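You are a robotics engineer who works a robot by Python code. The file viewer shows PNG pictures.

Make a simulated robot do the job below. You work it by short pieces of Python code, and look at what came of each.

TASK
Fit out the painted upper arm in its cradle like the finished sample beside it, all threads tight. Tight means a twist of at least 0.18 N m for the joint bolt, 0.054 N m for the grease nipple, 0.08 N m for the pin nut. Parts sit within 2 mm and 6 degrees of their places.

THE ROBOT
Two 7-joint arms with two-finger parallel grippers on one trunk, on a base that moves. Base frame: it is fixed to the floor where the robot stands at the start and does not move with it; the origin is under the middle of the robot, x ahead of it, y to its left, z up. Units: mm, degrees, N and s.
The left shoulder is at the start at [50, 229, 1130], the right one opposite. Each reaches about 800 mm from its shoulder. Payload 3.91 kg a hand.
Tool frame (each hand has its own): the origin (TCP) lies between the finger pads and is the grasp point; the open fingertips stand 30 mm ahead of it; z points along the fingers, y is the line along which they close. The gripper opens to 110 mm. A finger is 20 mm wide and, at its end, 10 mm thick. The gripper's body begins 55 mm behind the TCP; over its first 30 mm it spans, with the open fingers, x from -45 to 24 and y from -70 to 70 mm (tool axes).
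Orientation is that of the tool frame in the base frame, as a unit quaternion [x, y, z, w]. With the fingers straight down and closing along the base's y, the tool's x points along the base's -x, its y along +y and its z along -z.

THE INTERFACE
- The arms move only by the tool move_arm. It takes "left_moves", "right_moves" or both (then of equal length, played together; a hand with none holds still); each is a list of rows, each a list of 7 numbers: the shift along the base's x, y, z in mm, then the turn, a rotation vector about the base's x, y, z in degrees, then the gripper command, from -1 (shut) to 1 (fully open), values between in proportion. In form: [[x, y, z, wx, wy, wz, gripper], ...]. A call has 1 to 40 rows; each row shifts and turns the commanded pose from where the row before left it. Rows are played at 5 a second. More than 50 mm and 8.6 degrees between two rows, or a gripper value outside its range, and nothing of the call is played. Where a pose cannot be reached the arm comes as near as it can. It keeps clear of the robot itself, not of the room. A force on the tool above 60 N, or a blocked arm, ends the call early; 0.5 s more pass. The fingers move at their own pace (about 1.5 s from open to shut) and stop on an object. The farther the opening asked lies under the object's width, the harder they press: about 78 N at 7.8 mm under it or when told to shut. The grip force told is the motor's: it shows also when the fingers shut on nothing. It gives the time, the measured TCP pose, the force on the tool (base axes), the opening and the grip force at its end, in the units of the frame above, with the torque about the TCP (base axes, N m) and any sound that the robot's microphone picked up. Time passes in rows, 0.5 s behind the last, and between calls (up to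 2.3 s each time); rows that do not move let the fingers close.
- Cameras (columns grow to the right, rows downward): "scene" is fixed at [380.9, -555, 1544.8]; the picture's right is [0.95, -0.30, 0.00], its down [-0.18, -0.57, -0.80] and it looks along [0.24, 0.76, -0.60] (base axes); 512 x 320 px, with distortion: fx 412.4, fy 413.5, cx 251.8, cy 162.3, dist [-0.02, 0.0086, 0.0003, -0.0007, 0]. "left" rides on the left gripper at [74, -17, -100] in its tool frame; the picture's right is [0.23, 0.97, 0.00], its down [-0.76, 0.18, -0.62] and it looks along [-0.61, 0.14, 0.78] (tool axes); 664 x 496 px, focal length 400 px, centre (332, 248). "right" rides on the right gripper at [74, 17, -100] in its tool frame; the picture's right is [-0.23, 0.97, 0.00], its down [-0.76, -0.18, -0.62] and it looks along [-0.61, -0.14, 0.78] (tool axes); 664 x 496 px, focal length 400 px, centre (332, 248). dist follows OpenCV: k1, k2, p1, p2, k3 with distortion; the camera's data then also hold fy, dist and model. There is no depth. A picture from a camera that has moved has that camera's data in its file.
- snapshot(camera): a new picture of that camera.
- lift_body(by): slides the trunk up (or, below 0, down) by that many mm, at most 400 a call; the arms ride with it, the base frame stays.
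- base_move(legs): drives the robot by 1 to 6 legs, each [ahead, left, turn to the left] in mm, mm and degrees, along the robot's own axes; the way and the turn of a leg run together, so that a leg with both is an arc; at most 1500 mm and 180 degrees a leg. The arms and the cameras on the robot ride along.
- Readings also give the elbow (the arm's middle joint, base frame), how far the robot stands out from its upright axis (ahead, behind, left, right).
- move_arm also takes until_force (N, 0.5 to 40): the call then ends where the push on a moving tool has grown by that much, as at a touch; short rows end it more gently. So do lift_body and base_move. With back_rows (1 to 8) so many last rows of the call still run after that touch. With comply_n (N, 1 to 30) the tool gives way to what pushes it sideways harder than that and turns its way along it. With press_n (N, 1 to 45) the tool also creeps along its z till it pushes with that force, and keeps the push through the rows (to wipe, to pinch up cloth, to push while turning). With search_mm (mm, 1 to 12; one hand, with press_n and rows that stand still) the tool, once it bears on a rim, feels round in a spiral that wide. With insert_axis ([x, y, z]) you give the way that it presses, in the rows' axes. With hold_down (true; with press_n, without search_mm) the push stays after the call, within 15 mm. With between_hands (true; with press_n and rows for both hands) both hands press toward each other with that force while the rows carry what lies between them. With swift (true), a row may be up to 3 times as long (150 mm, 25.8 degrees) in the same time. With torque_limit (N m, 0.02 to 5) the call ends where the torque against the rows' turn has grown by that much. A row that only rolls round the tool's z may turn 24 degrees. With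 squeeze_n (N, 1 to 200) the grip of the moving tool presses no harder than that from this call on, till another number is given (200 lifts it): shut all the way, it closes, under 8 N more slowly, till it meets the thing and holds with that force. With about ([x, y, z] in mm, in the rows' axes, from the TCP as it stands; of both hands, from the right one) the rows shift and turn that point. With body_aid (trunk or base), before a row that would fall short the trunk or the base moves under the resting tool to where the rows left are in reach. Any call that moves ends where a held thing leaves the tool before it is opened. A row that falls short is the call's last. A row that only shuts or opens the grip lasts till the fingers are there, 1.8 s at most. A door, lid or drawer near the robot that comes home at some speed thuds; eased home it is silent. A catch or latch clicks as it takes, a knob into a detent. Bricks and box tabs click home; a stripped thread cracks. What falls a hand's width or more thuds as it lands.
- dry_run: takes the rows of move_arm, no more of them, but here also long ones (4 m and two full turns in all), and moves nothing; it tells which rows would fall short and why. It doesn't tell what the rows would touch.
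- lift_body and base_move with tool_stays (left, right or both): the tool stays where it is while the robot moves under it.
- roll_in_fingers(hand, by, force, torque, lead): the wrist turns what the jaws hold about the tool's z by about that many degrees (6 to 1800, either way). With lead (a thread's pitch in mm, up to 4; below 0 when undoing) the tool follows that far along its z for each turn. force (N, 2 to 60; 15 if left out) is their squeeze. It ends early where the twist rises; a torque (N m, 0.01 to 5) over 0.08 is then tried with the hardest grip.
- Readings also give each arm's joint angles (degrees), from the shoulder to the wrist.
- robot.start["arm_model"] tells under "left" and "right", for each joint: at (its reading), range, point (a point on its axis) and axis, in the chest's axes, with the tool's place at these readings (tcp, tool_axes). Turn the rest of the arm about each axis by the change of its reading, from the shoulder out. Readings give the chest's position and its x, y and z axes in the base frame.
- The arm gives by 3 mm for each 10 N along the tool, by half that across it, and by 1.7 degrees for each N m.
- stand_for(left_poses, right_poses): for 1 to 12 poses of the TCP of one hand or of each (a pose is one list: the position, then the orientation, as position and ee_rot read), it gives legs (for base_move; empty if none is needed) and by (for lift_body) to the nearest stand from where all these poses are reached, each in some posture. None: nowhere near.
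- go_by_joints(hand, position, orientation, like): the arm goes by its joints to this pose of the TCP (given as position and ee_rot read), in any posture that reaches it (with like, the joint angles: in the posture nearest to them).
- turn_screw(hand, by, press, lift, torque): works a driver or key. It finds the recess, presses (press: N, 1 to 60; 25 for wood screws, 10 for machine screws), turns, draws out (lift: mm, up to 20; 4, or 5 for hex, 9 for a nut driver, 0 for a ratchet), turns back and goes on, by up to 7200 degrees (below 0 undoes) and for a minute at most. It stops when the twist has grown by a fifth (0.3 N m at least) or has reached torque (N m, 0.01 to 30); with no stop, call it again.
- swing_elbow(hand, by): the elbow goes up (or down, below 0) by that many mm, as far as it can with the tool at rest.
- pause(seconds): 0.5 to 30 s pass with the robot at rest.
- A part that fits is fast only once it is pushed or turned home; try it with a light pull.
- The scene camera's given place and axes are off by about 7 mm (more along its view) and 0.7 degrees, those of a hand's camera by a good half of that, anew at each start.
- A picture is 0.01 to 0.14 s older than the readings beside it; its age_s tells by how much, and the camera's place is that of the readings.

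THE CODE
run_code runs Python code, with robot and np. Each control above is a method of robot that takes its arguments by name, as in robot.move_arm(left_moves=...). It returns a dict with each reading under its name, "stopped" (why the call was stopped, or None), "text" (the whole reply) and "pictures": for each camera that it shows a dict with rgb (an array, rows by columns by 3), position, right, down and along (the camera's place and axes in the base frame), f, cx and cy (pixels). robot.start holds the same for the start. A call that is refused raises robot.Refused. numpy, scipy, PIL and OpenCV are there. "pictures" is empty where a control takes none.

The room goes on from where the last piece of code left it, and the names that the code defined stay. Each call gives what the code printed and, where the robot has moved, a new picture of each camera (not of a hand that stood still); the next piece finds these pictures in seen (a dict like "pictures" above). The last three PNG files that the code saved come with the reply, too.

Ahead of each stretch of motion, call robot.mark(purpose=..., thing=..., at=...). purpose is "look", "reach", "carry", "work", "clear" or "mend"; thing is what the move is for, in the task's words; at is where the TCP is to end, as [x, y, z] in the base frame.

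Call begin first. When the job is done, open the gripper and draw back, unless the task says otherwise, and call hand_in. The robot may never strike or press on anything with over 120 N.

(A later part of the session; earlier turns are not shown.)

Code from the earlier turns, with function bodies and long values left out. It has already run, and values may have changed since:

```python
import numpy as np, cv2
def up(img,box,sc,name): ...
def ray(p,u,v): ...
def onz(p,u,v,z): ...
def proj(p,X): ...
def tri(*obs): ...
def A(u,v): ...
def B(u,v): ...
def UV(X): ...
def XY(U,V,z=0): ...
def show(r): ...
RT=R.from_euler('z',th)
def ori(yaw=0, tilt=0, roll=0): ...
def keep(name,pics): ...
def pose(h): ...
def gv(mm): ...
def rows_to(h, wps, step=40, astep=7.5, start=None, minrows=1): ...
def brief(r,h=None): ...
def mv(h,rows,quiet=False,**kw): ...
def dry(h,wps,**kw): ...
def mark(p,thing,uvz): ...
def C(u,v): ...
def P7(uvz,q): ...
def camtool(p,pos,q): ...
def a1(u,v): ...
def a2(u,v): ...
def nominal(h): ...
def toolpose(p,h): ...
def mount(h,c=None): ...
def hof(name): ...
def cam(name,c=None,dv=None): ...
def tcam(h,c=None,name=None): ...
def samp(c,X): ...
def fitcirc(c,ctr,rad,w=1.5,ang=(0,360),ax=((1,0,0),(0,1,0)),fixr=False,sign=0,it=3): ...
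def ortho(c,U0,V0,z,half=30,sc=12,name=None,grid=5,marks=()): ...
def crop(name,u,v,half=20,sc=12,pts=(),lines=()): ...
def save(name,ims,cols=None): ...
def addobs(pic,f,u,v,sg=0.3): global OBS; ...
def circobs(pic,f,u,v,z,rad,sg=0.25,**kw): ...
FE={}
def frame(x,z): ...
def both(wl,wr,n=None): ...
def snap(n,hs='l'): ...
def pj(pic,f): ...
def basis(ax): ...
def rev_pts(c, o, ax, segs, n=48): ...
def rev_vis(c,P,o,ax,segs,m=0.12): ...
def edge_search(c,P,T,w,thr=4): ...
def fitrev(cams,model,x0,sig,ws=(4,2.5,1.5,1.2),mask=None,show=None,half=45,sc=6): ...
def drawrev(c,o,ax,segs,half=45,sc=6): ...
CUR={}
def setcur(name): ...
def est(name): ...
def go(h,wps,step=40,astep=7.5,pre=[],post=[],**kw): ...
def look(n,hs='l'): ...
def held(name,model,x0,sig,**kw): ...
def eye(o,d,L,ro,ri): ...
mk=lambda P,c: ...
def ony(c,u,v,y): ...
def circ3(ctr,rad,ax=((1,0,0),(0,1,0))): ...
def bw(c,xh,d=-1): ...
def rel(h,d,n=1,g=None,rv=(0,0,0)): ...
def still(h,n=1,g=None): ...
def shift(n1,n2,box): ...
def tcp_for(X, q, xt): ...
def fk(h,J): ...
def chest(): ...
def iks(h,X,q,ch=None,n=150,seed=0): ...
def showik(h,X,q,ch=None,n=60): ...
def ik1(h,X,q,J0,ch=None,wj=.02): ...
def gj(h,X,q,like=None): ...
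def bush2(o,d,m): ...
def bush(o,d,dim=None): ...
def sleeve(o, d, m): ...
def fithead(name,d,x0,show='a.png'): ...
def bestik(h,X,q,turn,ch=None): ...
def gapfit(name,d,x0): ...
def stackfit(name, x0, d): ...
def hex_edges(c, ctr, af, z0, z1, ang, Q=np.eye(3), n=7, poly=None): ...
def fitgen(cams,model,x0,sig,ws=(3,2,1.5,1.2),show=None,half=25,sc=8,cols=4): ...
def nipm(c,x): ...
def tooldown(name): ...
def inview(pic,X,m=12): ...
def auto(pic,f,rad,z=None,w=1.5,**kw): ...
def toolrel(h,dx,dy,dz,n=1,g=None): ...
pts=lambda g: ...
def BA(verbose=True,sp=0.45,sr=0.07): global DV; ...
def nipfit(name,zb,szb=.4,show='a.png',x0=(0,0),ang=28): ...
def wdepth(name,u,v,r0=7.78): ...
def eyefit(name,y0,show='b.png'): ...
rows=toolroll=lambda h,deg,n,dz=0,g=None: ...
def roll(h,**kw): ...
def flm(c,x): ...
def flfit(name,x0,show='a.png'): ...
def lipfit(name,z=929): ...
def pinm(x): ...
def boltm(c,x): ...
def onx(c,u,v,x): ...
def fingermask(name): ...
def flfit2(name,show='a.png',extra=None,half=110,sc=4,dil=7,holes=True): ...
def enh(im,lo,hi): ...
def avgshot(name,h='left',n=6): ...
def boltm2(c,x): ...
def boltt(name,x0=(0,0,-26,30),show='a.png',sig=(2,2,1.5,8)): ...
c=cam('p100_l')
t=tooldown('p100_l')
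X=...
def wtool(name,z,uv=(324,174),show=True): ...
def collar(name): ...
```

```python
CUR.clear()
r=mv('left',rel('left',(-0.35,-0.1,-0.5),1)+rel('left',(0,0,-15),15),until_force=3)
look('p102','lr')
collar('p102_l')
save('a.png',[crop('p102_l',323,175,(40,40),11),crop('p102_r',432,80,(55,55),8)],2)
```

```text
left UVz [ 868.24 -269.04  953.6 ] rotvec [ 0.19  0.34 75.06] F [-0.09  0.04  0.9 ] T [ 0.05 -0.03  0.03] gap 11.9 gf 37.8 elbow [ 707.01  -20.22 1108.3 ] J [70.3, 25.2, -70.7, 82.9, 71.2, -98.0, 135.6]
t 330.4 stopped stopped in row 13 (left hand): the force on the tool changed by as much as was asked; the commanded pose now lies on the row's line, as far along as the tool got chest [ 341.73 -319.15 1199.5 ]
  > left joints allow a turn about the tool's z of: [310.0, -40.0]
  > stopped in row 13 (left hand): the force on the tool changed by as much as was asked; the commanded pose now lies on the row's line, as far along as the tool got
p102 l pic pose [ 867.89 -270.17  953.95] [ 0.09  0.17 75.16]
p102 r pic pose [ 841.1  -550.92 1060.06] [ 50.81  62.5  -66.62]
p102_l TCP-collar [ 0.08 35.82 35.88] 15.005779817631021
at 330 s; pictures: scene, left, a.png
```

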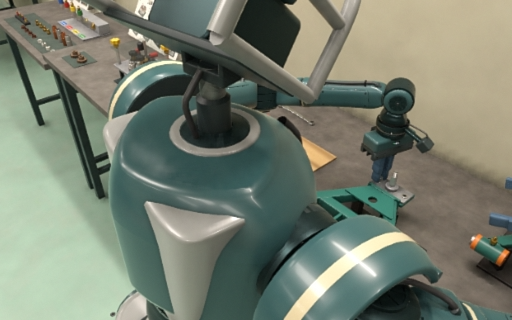

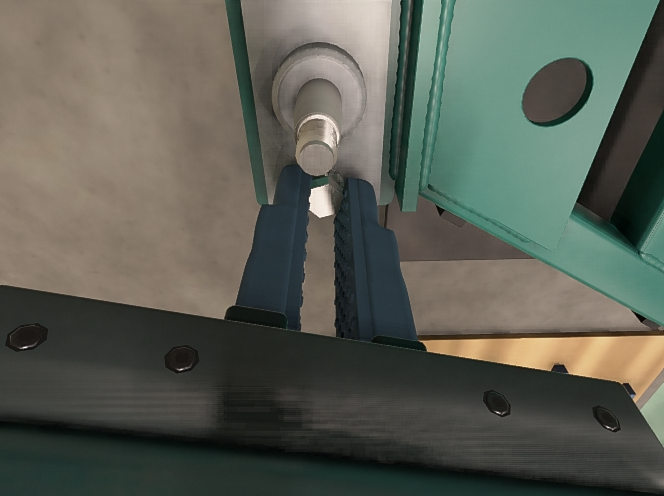

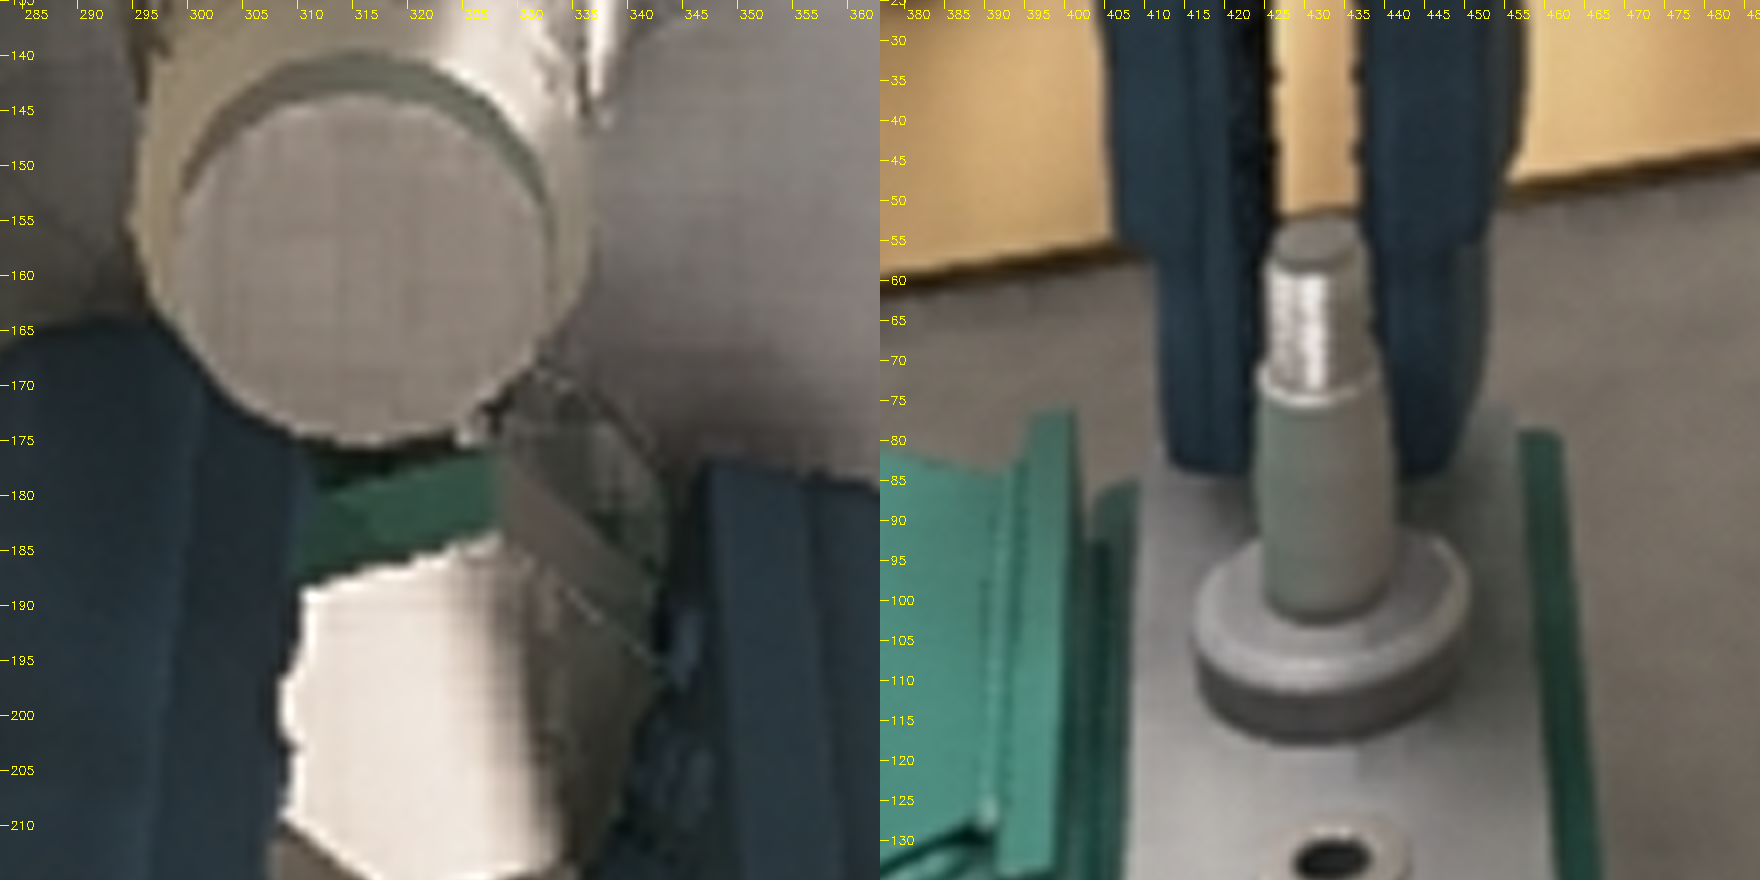

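```python
mark('work','joint bolt',(868,-270.5,950))
CUR.clear()
r=mv('left',toolrel('left',0,0,0.8,1)+toolroll('left',300,13,1.04),torque_limit=0.2)
look('p103','lr')
xb=boltt('p103_l',(0.05,-.2,-25.8,30),show='b.png')
save('a.png',[crop('p103_l',323,185,(60,60),7),crop('p103_r',432,80,(55,55),8)],2)
```

```text
left UVz [ 867.2  -270.02  953.1 ] rotvec [  0.6    0.03 134.93] F [-2.56  0.6   2.9 ] T [-0.02  0.03 -0.02] gap 11.9 gf 37.6 elbow [ 716.32  -11.58 1157.1 ] J [80.8, 26.9, -87.2, 82.6, 82.3, -88.0, -162.1]
t 333.7 stopped None chest [ 340.86 -318.37 1202.9 ]
  > left joints allow a turn about the tool's z of: [10.0, -340.0]
p103 l pic pose [ 867.12 -270.33  951.76] [  0.71  -0.14 135.  ]
p103 r pic pose [ 840.79 -550.99 1059.95] [ 50.83  62.48 -66.61]
fit [ -0.4   -0.37 -26.27  29.23] med 0.31 n 76
at 334 s; pictures: scene, left, b.png, a.png
```

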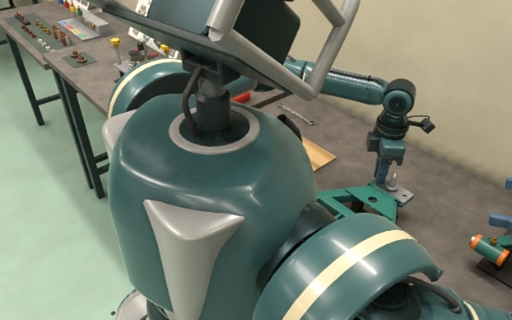

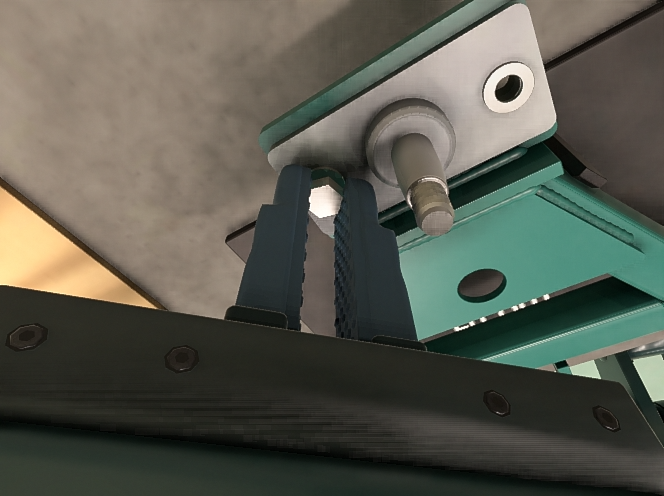

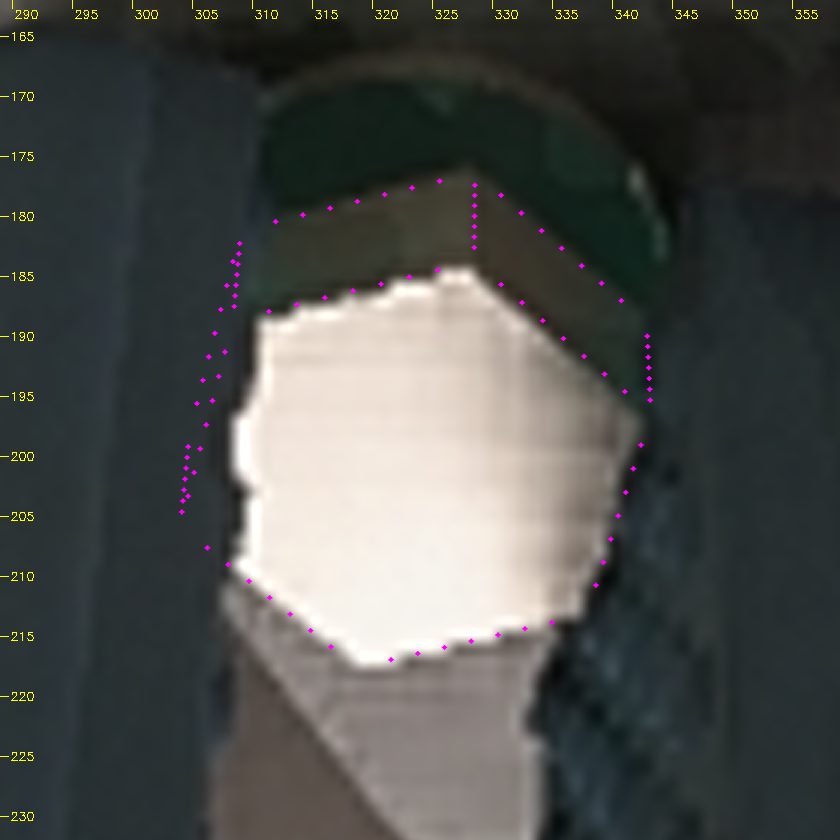

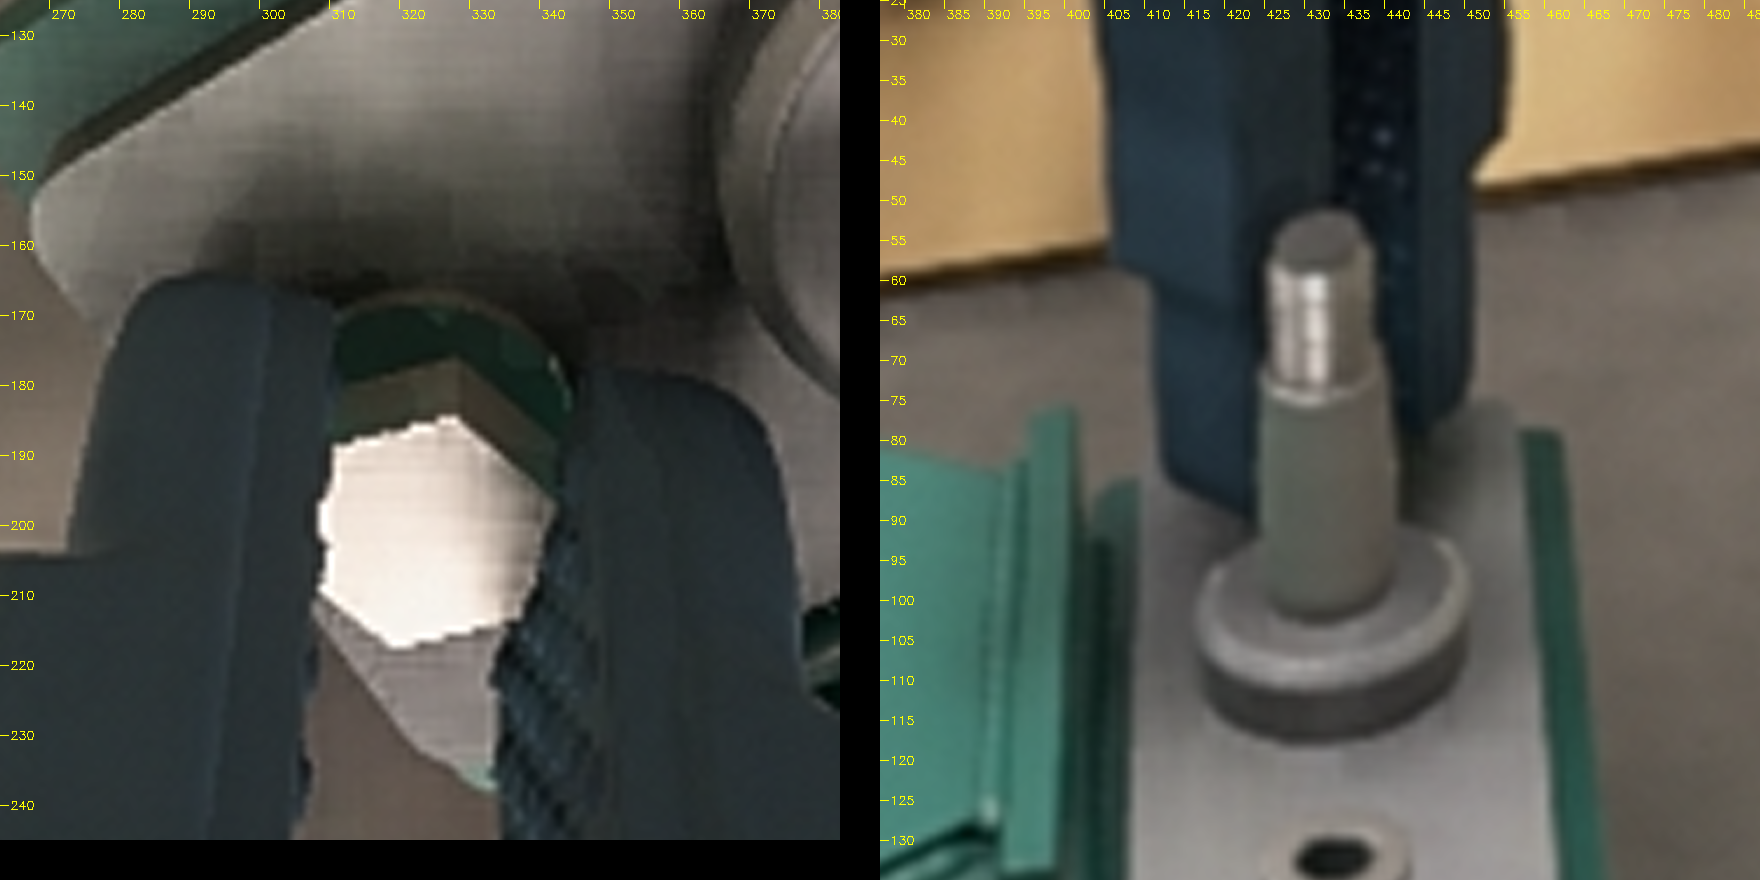

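```python
def backstroke(deg=300,up=8,down=7,g=18.5,dxy=(0,0)):
    CUR.clear();G=gv(g)
    rows=rel('left',(0,0,1),1,G)+still('left',1,G)+rel('left',(0,0,up-1),1,G)+toolroll('left',-deg,int(np.ceil(deg/23.5)),0,G)+rel('left',(dxy[0],dxy[1],-down),2,G)
    return mv('left',rows)
r=backstroke(dxy=(0.3,0))
look('p104')
collar('p102_l');collar('p104_l')
xb=boltt('p104_l',(0.05,-.2,-25.8,30),show='a.png')
```

```text
left UVz [ 869.5  -269.66  953.  ] rotvec [ 0.07  0.36 75.38] F [-0.41  0.06 -0.3 ] T [-0.01  0.    0.01] gap 18.5 gf 0.1 elbow [ 706.92  -19.65 1113.  ] J [71.0, 25.4, -71.9, 82.7, 72.0, -97.0, 136.1]
t 337.6 stopped None chest [ 341.96 -320.97 1201.4 ]
  > left joints allow a turn about the tool's z of: [310.0, -40.0]
p104 l pic pose [ 868.81 -271.34  951.31] [ 0.14  0.42 75.44]
p102_l TCP-collar [ 0.08 35.82 35.88] 15.005779817631021
p104_l TCP-collar [ 0.31 35.62 34.25] 14.93585019815409
fit [ -0.42  -0.83 -26.05  33.06] med 0.36 n 91
at 338 s; pictures: scene, left, a.png
```

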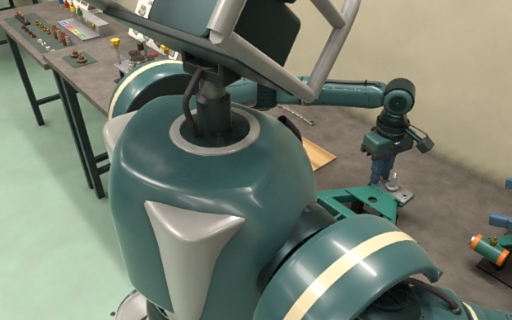

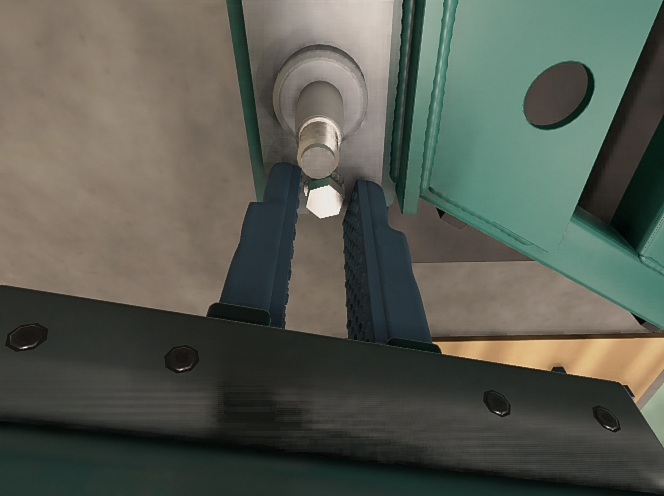

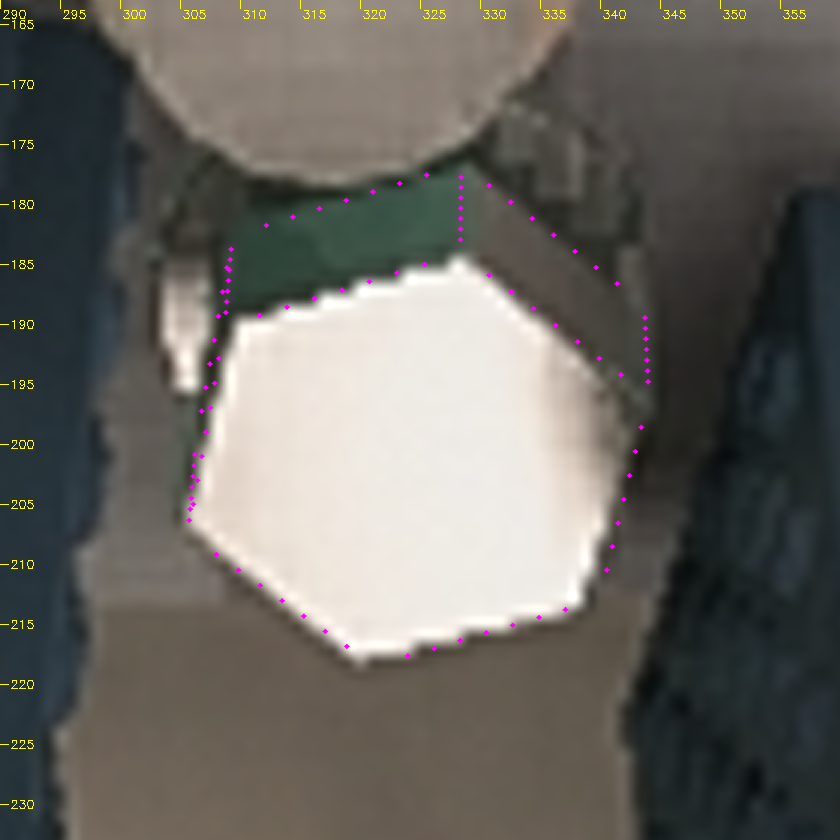

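```python
def stroke(deg=300,n=13,lim=0.15,sq=20,pitch=1.25,pre=0.3):
    CUR.clear()
    mv('left',still('left',1,-1),quiet=True,squeeze_n=sq)
    return mv('left',toolroll('left',deg,n,pre+pitch*deg/360,-1),torque_limit=lim)
r=stroke()
snap('p105')
save('a.png',[crop('p103_l',323,190,(35,35),12),crop('p105_l',323,190,(35,35),12)],2)
if not r['stopped']:
    r=backstroke(down=7.7)
    look('p106');collar('p106_l')
    xb=boltt('p106_l',(0.05,-.2,-25.8,30),show='b.png')
```

```text
left UVz [ 868.27 -270.56  951.8 ] rotvec [  0.69   0.46 135.04] F [-3.09 -1.23  0.8 ] T [0.1  0.06 0.03] gap 12.0 gf 15.6 elbow [ 715.8   -12.34 1159.1 ] J [81.2, 27.1, -87.8, 82.5, 83.2, -87.5, -162.3]
t 341.3 stopped None chest [ 341.48 -321.1  1201.9 ]
  > left joints allow a turn about the tool's z of: [10.0, -340.0]
p105 l pic pose [ 869.46 -271.34  951.78] [  0.73   0.46 135.11]
left UVz [ 869.54 -269.56  953.1 ] rotvec [-0.    0.63 75.22] F [-0.47 -1.43  0.3 ] T [0.03 0.02 0.  ] gap 18.0 gf 0.1 elbow [ 711.81  -15.8  1116.7 ] J [72.1, 25.8, -73.8, 82.6, 73.6, -95.7, 136.1]
t 345.2 stopped None chest [ 342.43 -320.08 1201.1 ]
  > left joints allow a turn about the tool's z of: [310.0, -40.0]
p106 l pic pose [ 868.17 -270.25  951.61] [ 0.14  0.69 75.33]
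p106_l TCP-collar [ 0.18 35.33 34.45] 14.964519968197509
fit [ -0.97  -0.79 -26.95  33.59] med 0.23 n 92
at 345 s; pictures: scene, a.png, b.png
```

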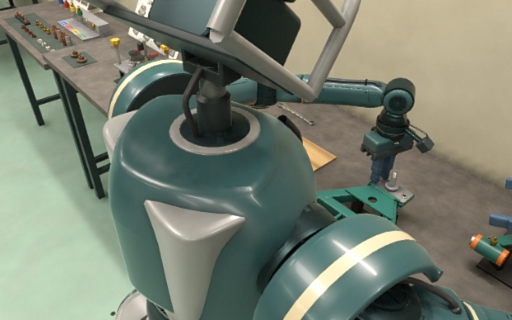

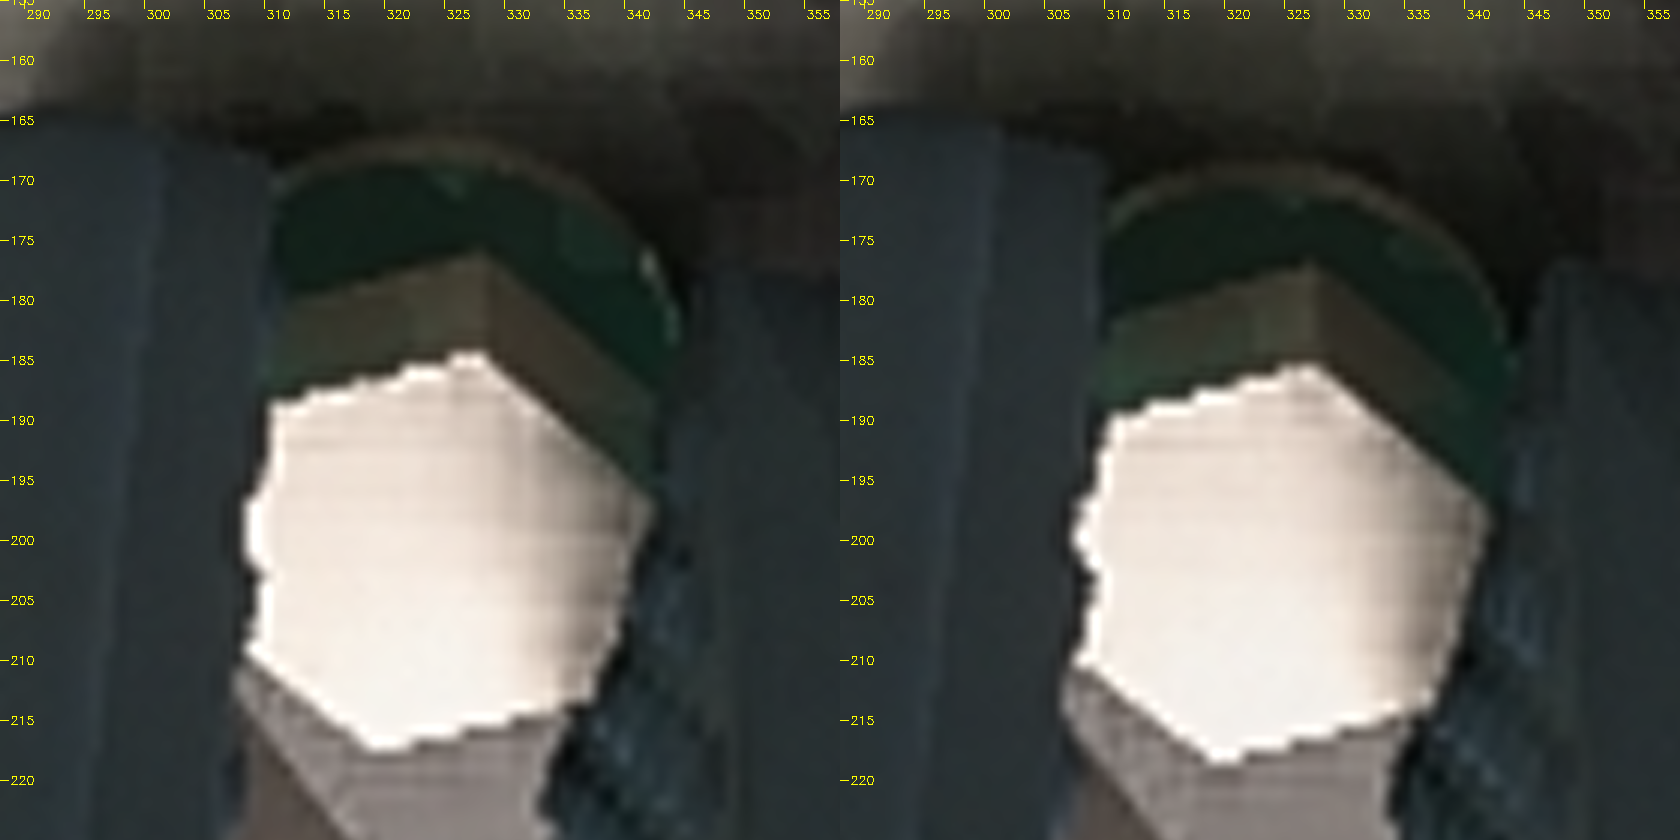

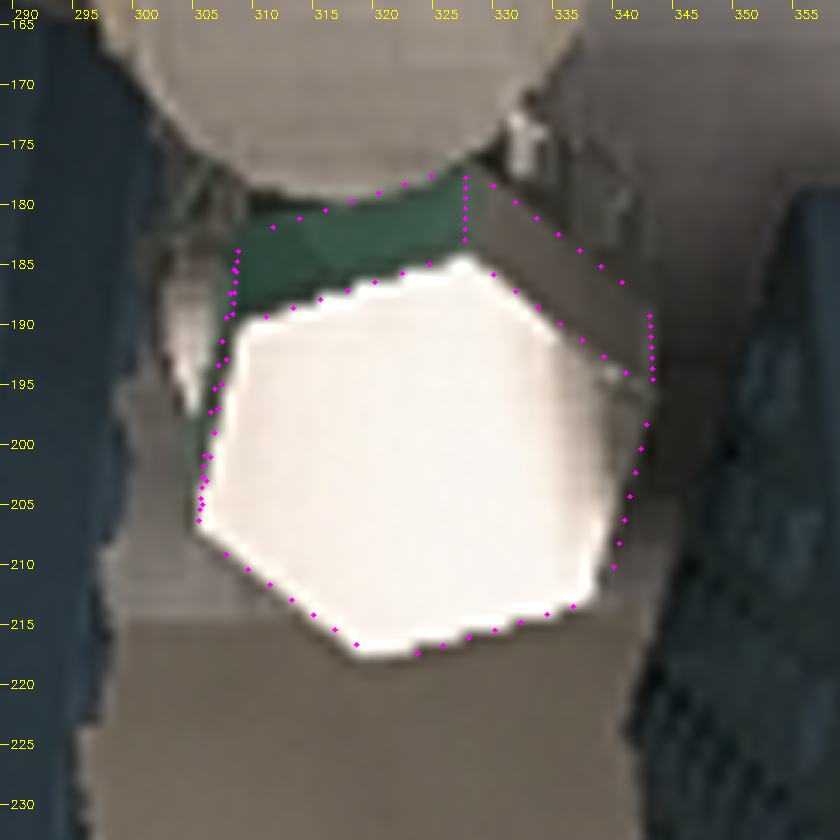

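```python
for n in ('p103_l','p105_l'):
    t=tooldown(n)
    x=fitgen([t],boltm2,(0,0,-26,30),(2,2,.05,8))
    print(n,x)
    for g in (0,1,2,3,4): print(g,proj(t,circ3([x[0],x[1],x[2]-5.5-g],7.9))[:,1].min(),end=' | ')
    print()
    c=cam(n);print(flfit2(n,show=None))
```

```text
fit [ -0.23  -0.34 -26.    29.26] med 0.27 n 77
p103_l [ -0.23  -0.34 -26.    29.26]
0 174.68574616576802 | 1 173.38695909522448 | 2 172.1019427374609 | 3 170.8304792363061 | 4 169.57235530686927 | 
fit [ 868.02 -305.75  917.57    0.06   -0.36   -0.14   10.42] med 0.08 n 117
[ 868.02 -305.75  917.57    0.06   -0.36   -0.14   10.42]
fit [ -0.66  -0.3  -26.    30.66] med 0.19 n 73
p105_l [ -0.66  -0.3  -26.    30.66]
0 175.68666843557276 | 1 174.38479594761333 | 2 173.09670320652924 | 3 171.82217258523687 | 4 170.56099101537413 | 
fit [ 868.23 -306.93  917.06    0.33    0.68   -0.2    10.48] med 0.09 n 113
[ 868.23 -306.93  917.06    0.33    0.68   -0.2    10.48]
at 345 s; pictures: none, as the robot has not moved
```

```python
def cycle(n1,n2,down=7.9,**kw):
    r=stroke(**kw)
    snap(n1)
    if not r['stopped']:
        r=backstroke(down=down)
        look(n2);collar(n2+'_l')
        xb=boltt(n2+'_l',(0.05,-.2,-25.8,30),show=None)
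    return r
CUR.clear()
mv('left',rel('left',(-0.2,0.2,-0.8),1),quiet=True)
r=cycle('p107','p108')
save('a.png',[crop('p105_l',323,190,(35,35),9),crop('p107_l',323,190,(35,35),9),crop('p108_l',323,190,(35,35),9)],3)
```

```text
left UVz [ 866.77 -269.2   950.4 ] rotvec [  0.83   0.43 135.15] F [-2.66 -0.44  0.4 ] T [0.02 0.09 0.03] gap 12.2 gf 19.6 elbow [ 714.3   -14.97 1158.5 ] J [81.1, 26.9, -87.8, 82.4, 83.1, -87.5, -162.2]
t 349.6 stopped None chest [ 341.85 -320.17 1200.6 ]
  > left joints allow a turn about the tool's z of: [10.0, -340.0]
p107 l pic pose [ 868.09 -271.17  950.02] [  0.97   0.43 135.18]
left UVz [ 868.48 -268.17  950.2 ] rotvec [ 0.33  1.07 75.54] F [0.02 0.32 0.2 ] T [0.   0.   0.02] gap 18.2 gf 0.0 elbow [ 708.55  -13.73 1121.2 ] J [73.0, 26.1, -75.2, 82.4, 74.9, -95.0, 136.5]
t 353.7 stopped None chest [ 342.02 -319.49 1200.  ]
  > left joints allow a turn about the tool's z of: [310.0, -40.0]
p108 l pic pose [ 868.82 -270.14  949.75] [ 0.36  1.05 75.6 ]
p108_l TCP-collar [ 0.35 35.89 32.08] 14.988971192329972
fit [ -0.83  -0.69 -26.26  32.43] med 0.21 n 92
at 354 s; pictures: scene, a.png
```

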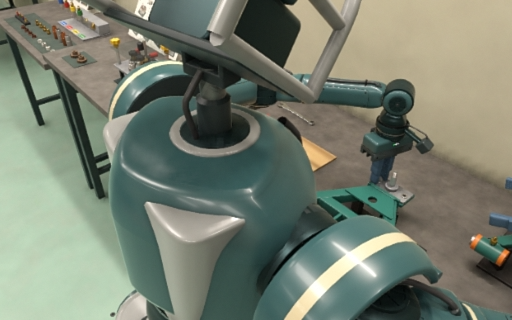

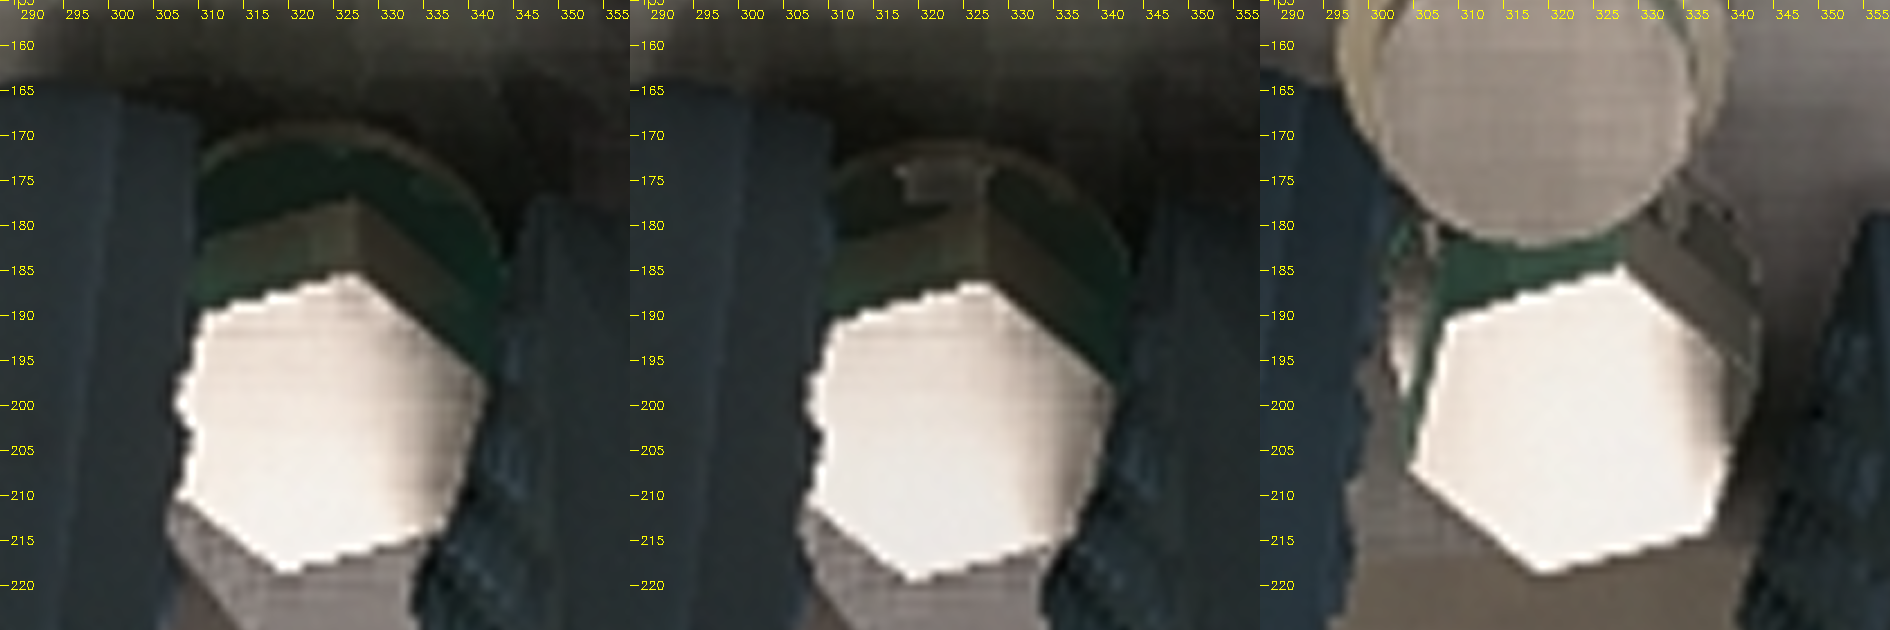

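```python
def tilt(name=None):
    z=(cam(name)['Q'][:,2] if name else (RT.inv()*pose('left')[1]).apply([0,0,1]))
    return np.degrees(np.cross(z,[0,0,-1.]))   # rotation that makes it vertical
for n in ('p102_l','p103_l','p104_l','p105_l','p106_l','p107_l','p108_l'): print(n,tilt(n))
def vroll(deg,n,dz=0,g=None): return rel('left',(0,0,-dz),n,g,rv=(0,0,-deg))
def stroke(deg=300,n=13,lim=0.15,sq=20,pitch=1.25,pre=0.3):
    CUR.clear()
    mv('left',still('left',1,-1),quiet=True,squeeze_n=sq)
    return mv('left',toolroll('left',deg,n,pre+pitch*deg/360,-1),torque_limit=lim)
tl=tilt('p108_l');z=cam('p108_l')['Q'][:,2]
CUR.clear()
mv('left',rel('left',(z[0]*28-0.2,z[1]*28,0.6),1,rv=tl),quiet=True)
r=stroke(300,25,0.1,pre=0)
snap('p109');print(tilt())
save('a.png',[crop('p107_l',323,190,(35,35),12),crop('p109_l',323,190,(35,35),12)],2)
```

```text
p102_l [ 0.04 -0.27  0.  ]
p103_l [-0.24 -0.46 -0.  ]
p104_l [ 0.15 -0.35  0.  ]
p105_l [ 0.12 -0.67  0.  ]
p106_l [ 0.32 -0.53  0.  ]
p107_l [ 0.03 -0.83  0.  ]
p108_l [ 0.35 -0.97  0.  ]
left UVz [ 866.34 -270.54  949.3 ] rotvec [  0.12  -0.17 135.16] F [-2.2  -2.24  0.1 ] T [-0.01  0.05  0.  ] gap 11.8 gf 20.2 elbow [ 716.14  -10.97 1160.1 ] J [81.3, 27.2, -88.5, 83.2, 82.6, -86.7, -161.4]
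t 360.5 stopped None chest [ 341.52 -320.47 1203.8 ]
  > left joints allow a turn about the tool's z of: [10.0, -340.0]
p109 l pic pose [ 867.97 -270.52  951.06] [  0.04  -0.1  135.3 ]
[-0.16 -0.03 -0.  ]
at 360 s; pictures: scene, left, a.png
```

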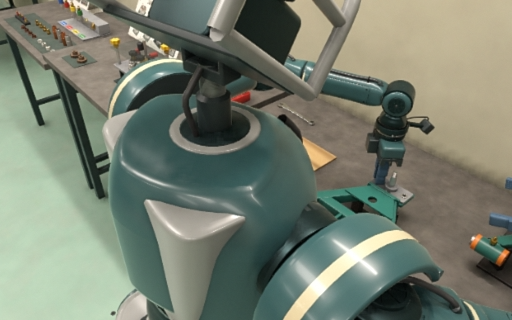

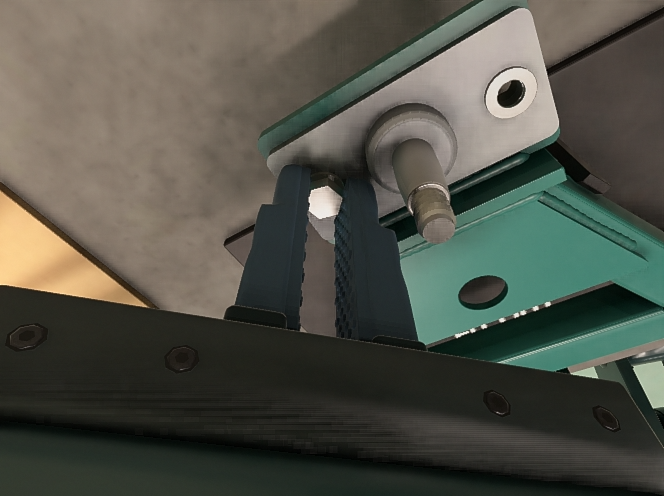

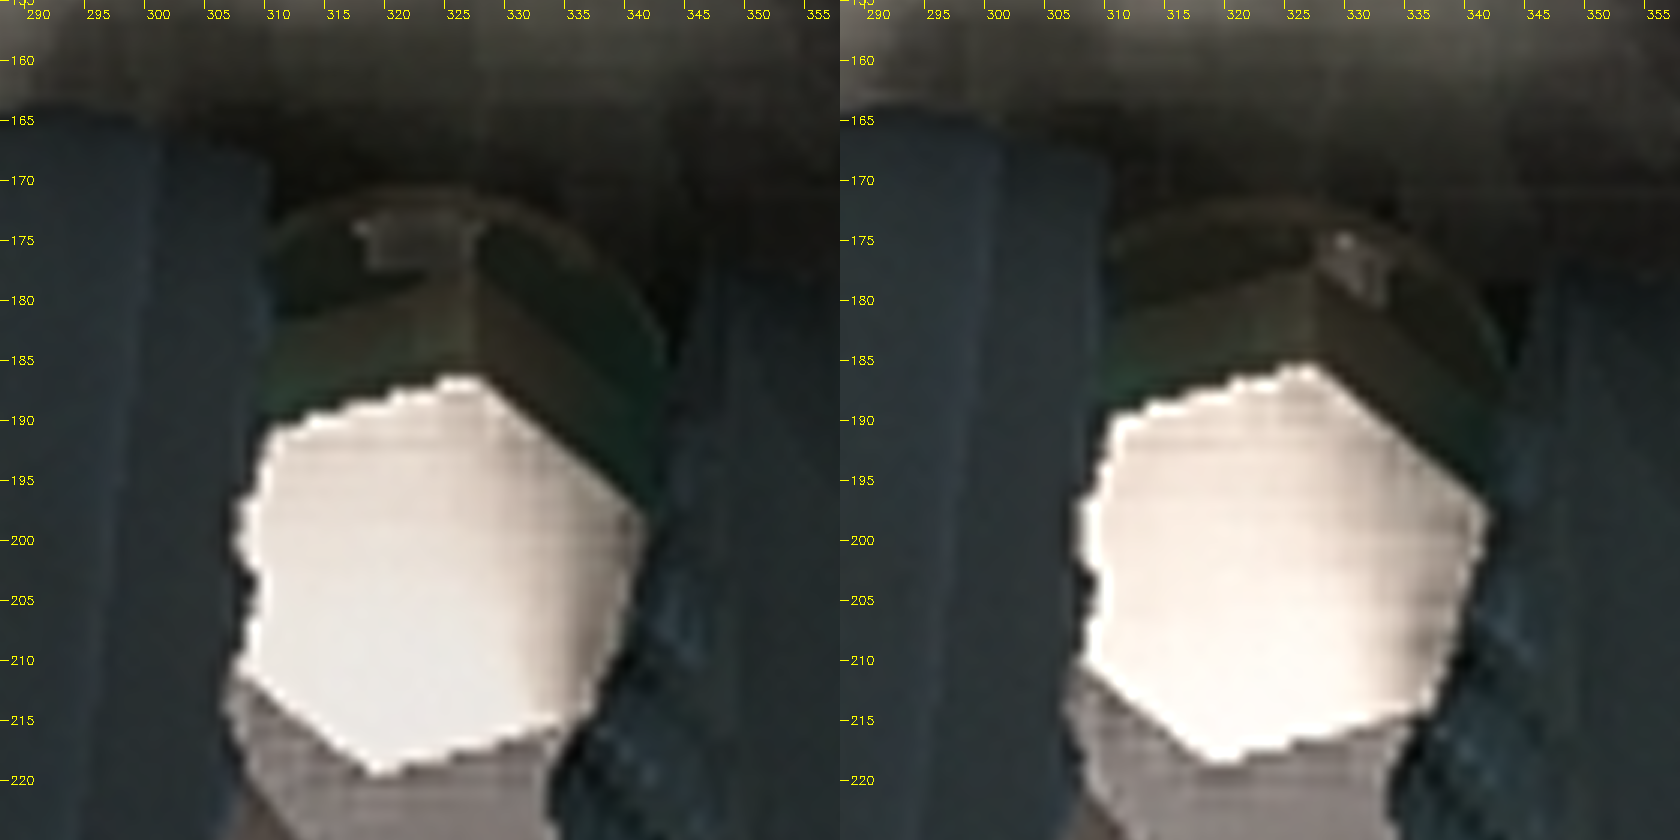

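```python
def backstroke(deg=300,up=11,down=10.7,g=18.5,dxy=(0,0)):
    CUR.clear();G=gv(g)
    rows=rel('left',(0,0,1),1,G)+still('left',1,G)+rel('left',(0,0,up-1),2,G)+toolroll('left',-deg,int(np.ceil(deg/23.5)),0,G)+rel('left',(dxy[0],dxy[1],-down),2,G)
    return mv('left',rows)
r=backstroke(down=10.3)
look('p110');collar('p110_l');print(tilt('p110_l'))
xb=boltt('p110_l',(0.05,-.2,-25.8,30),show=None)
if abs(xb[1])<1.5 and abs(xb[0])<2:
    r=stroke(300,30,0.1,sq=30,pre=0)
    snap('p111')
    save('a.png',[crop('p110_l',323,190,(35,35),12),crop('p111_l',323,190,(35,35),12)],2)
```

```text
left UVz [ 867.27 -269.83  950.5 ] rotvec [ 0.02  0.12 75.22] F [-0.15  0.17  1.4 ] T [-0.03 -0.01  0.  ] gap 17.9 gf 0.0 elbow [ 706.96  -11.25 1125.6 ] J [74.4, 26.5, -77.3, 83.4, 75.6, -93.7, 137.3]
t 364.6 stopped None chest [ 341.   -318.54 1198.9 ]
  > left joints allow a turn about the tool's z of: [310.0, -40.0]
p110 l pic pose [ 866.39 -269.66  951.13] [-0.01  0.08 75.24]
p110_l TCP-collar [-0.63 35.3  32.92] 14.960795789491762
[ 0.05 -0.08  0.  ]
fit [ -1.28  -0.36 -27.99  25.78] med 0.33 n 89
left UVz [ 866.62 -269.57  950.4 ] rotvec [  -0.52   -0.07 -166.25] F [ 0.98 -1.04 -0.8 ] T [-0.03  0.01 -0.05] gap 11.9 gf 26.1 elbow [ 717.16  -10.84 1159.1 ] J [81.8, 27.2, -88.4, 83.0, 83.3, -87.0, -103.0]
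t 371.0 stopped stopped in row 26 (left hand): the torque grew by the amount asked; the commanded pose is now the measured one chest [ 341.1  -318.57 1199.2 ]
  > left joints allow a turn about the tool's z of: [70.0, -280.0]
  > stopped in row 26 (left hand): the torque grew by the amount asked; the commanded pose is now the measured one
p111 l pic pose [ 867.88 -270.25  950.05] [  -0.41    0.   -166.1 ]
at 371 s; pictures: scene, left, a.png
```

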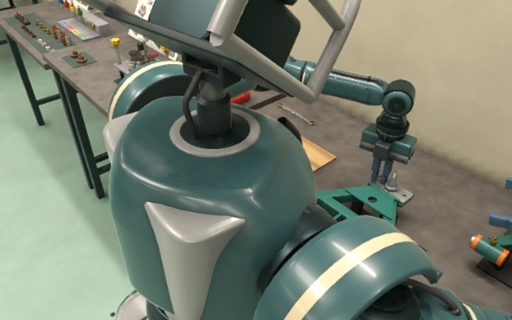

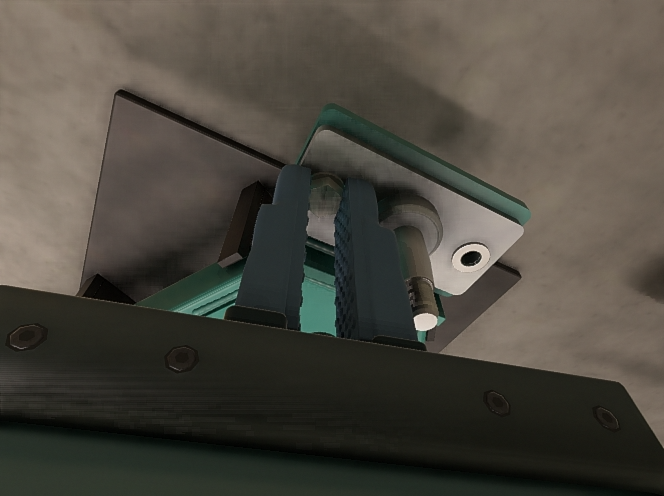

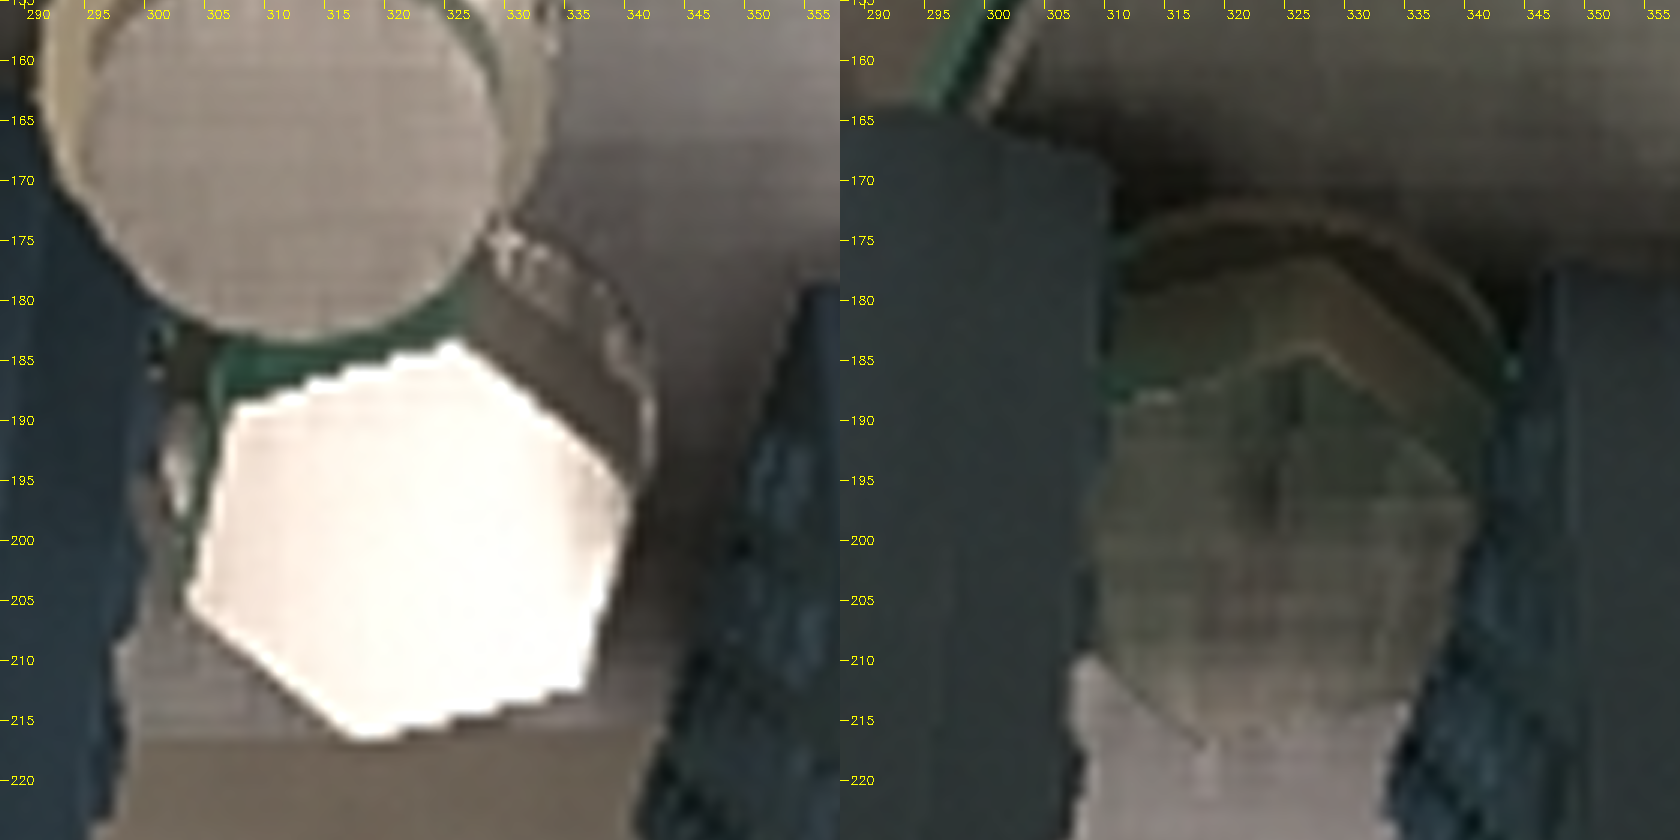

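```python
def tq(r): return UV(r['left_ft_torque'])[2]
def yaw():
    x=(RT.inv()*pose('left')[1]).apply([1,0,0]);return np.degrees(np.arctan2(-x[1],-x[0]))
CUR.clear()
for i in range(3):
    r=mv('left',toolroll('left',4,2,0,-1),quiet=True,squeeze_n=60)
    print(i,'yaw',yaw(),'Tz',tq(r),'F',UV(r['left_wrist_force']),'gap',r['left_finger_gap'],r['stopped'],[l for l in r['text'].split('\n') if 'heard' in l or 'sound' in l])
    if tq(r)>0.24: break
snap('p112')
save('a.png',[crop('p111_l',323,190,(35,35),12),crop('p112_l',323,190,(35,35),12)],2)
```

```text
0 yaw -169.73163673566748 Tz 0.17 F [ 2.3  -1.25  0.1 ] gap 11.6 None []
1 yaw -173.51061582178264 Tz 0.24 F [ 0.05 -1.21  0.8 ] gap 11.6 None []
2 yaw -177.5144182579218 Tz 0.27 F [-0.26 -0.11  0.9 ] gap 11.6 None []
p112 l pic pose [ 867.7  -269.56  949.24] [  -0.31    0.09 -177.49]
at 373 s; pictures: scene, left, a.png
```

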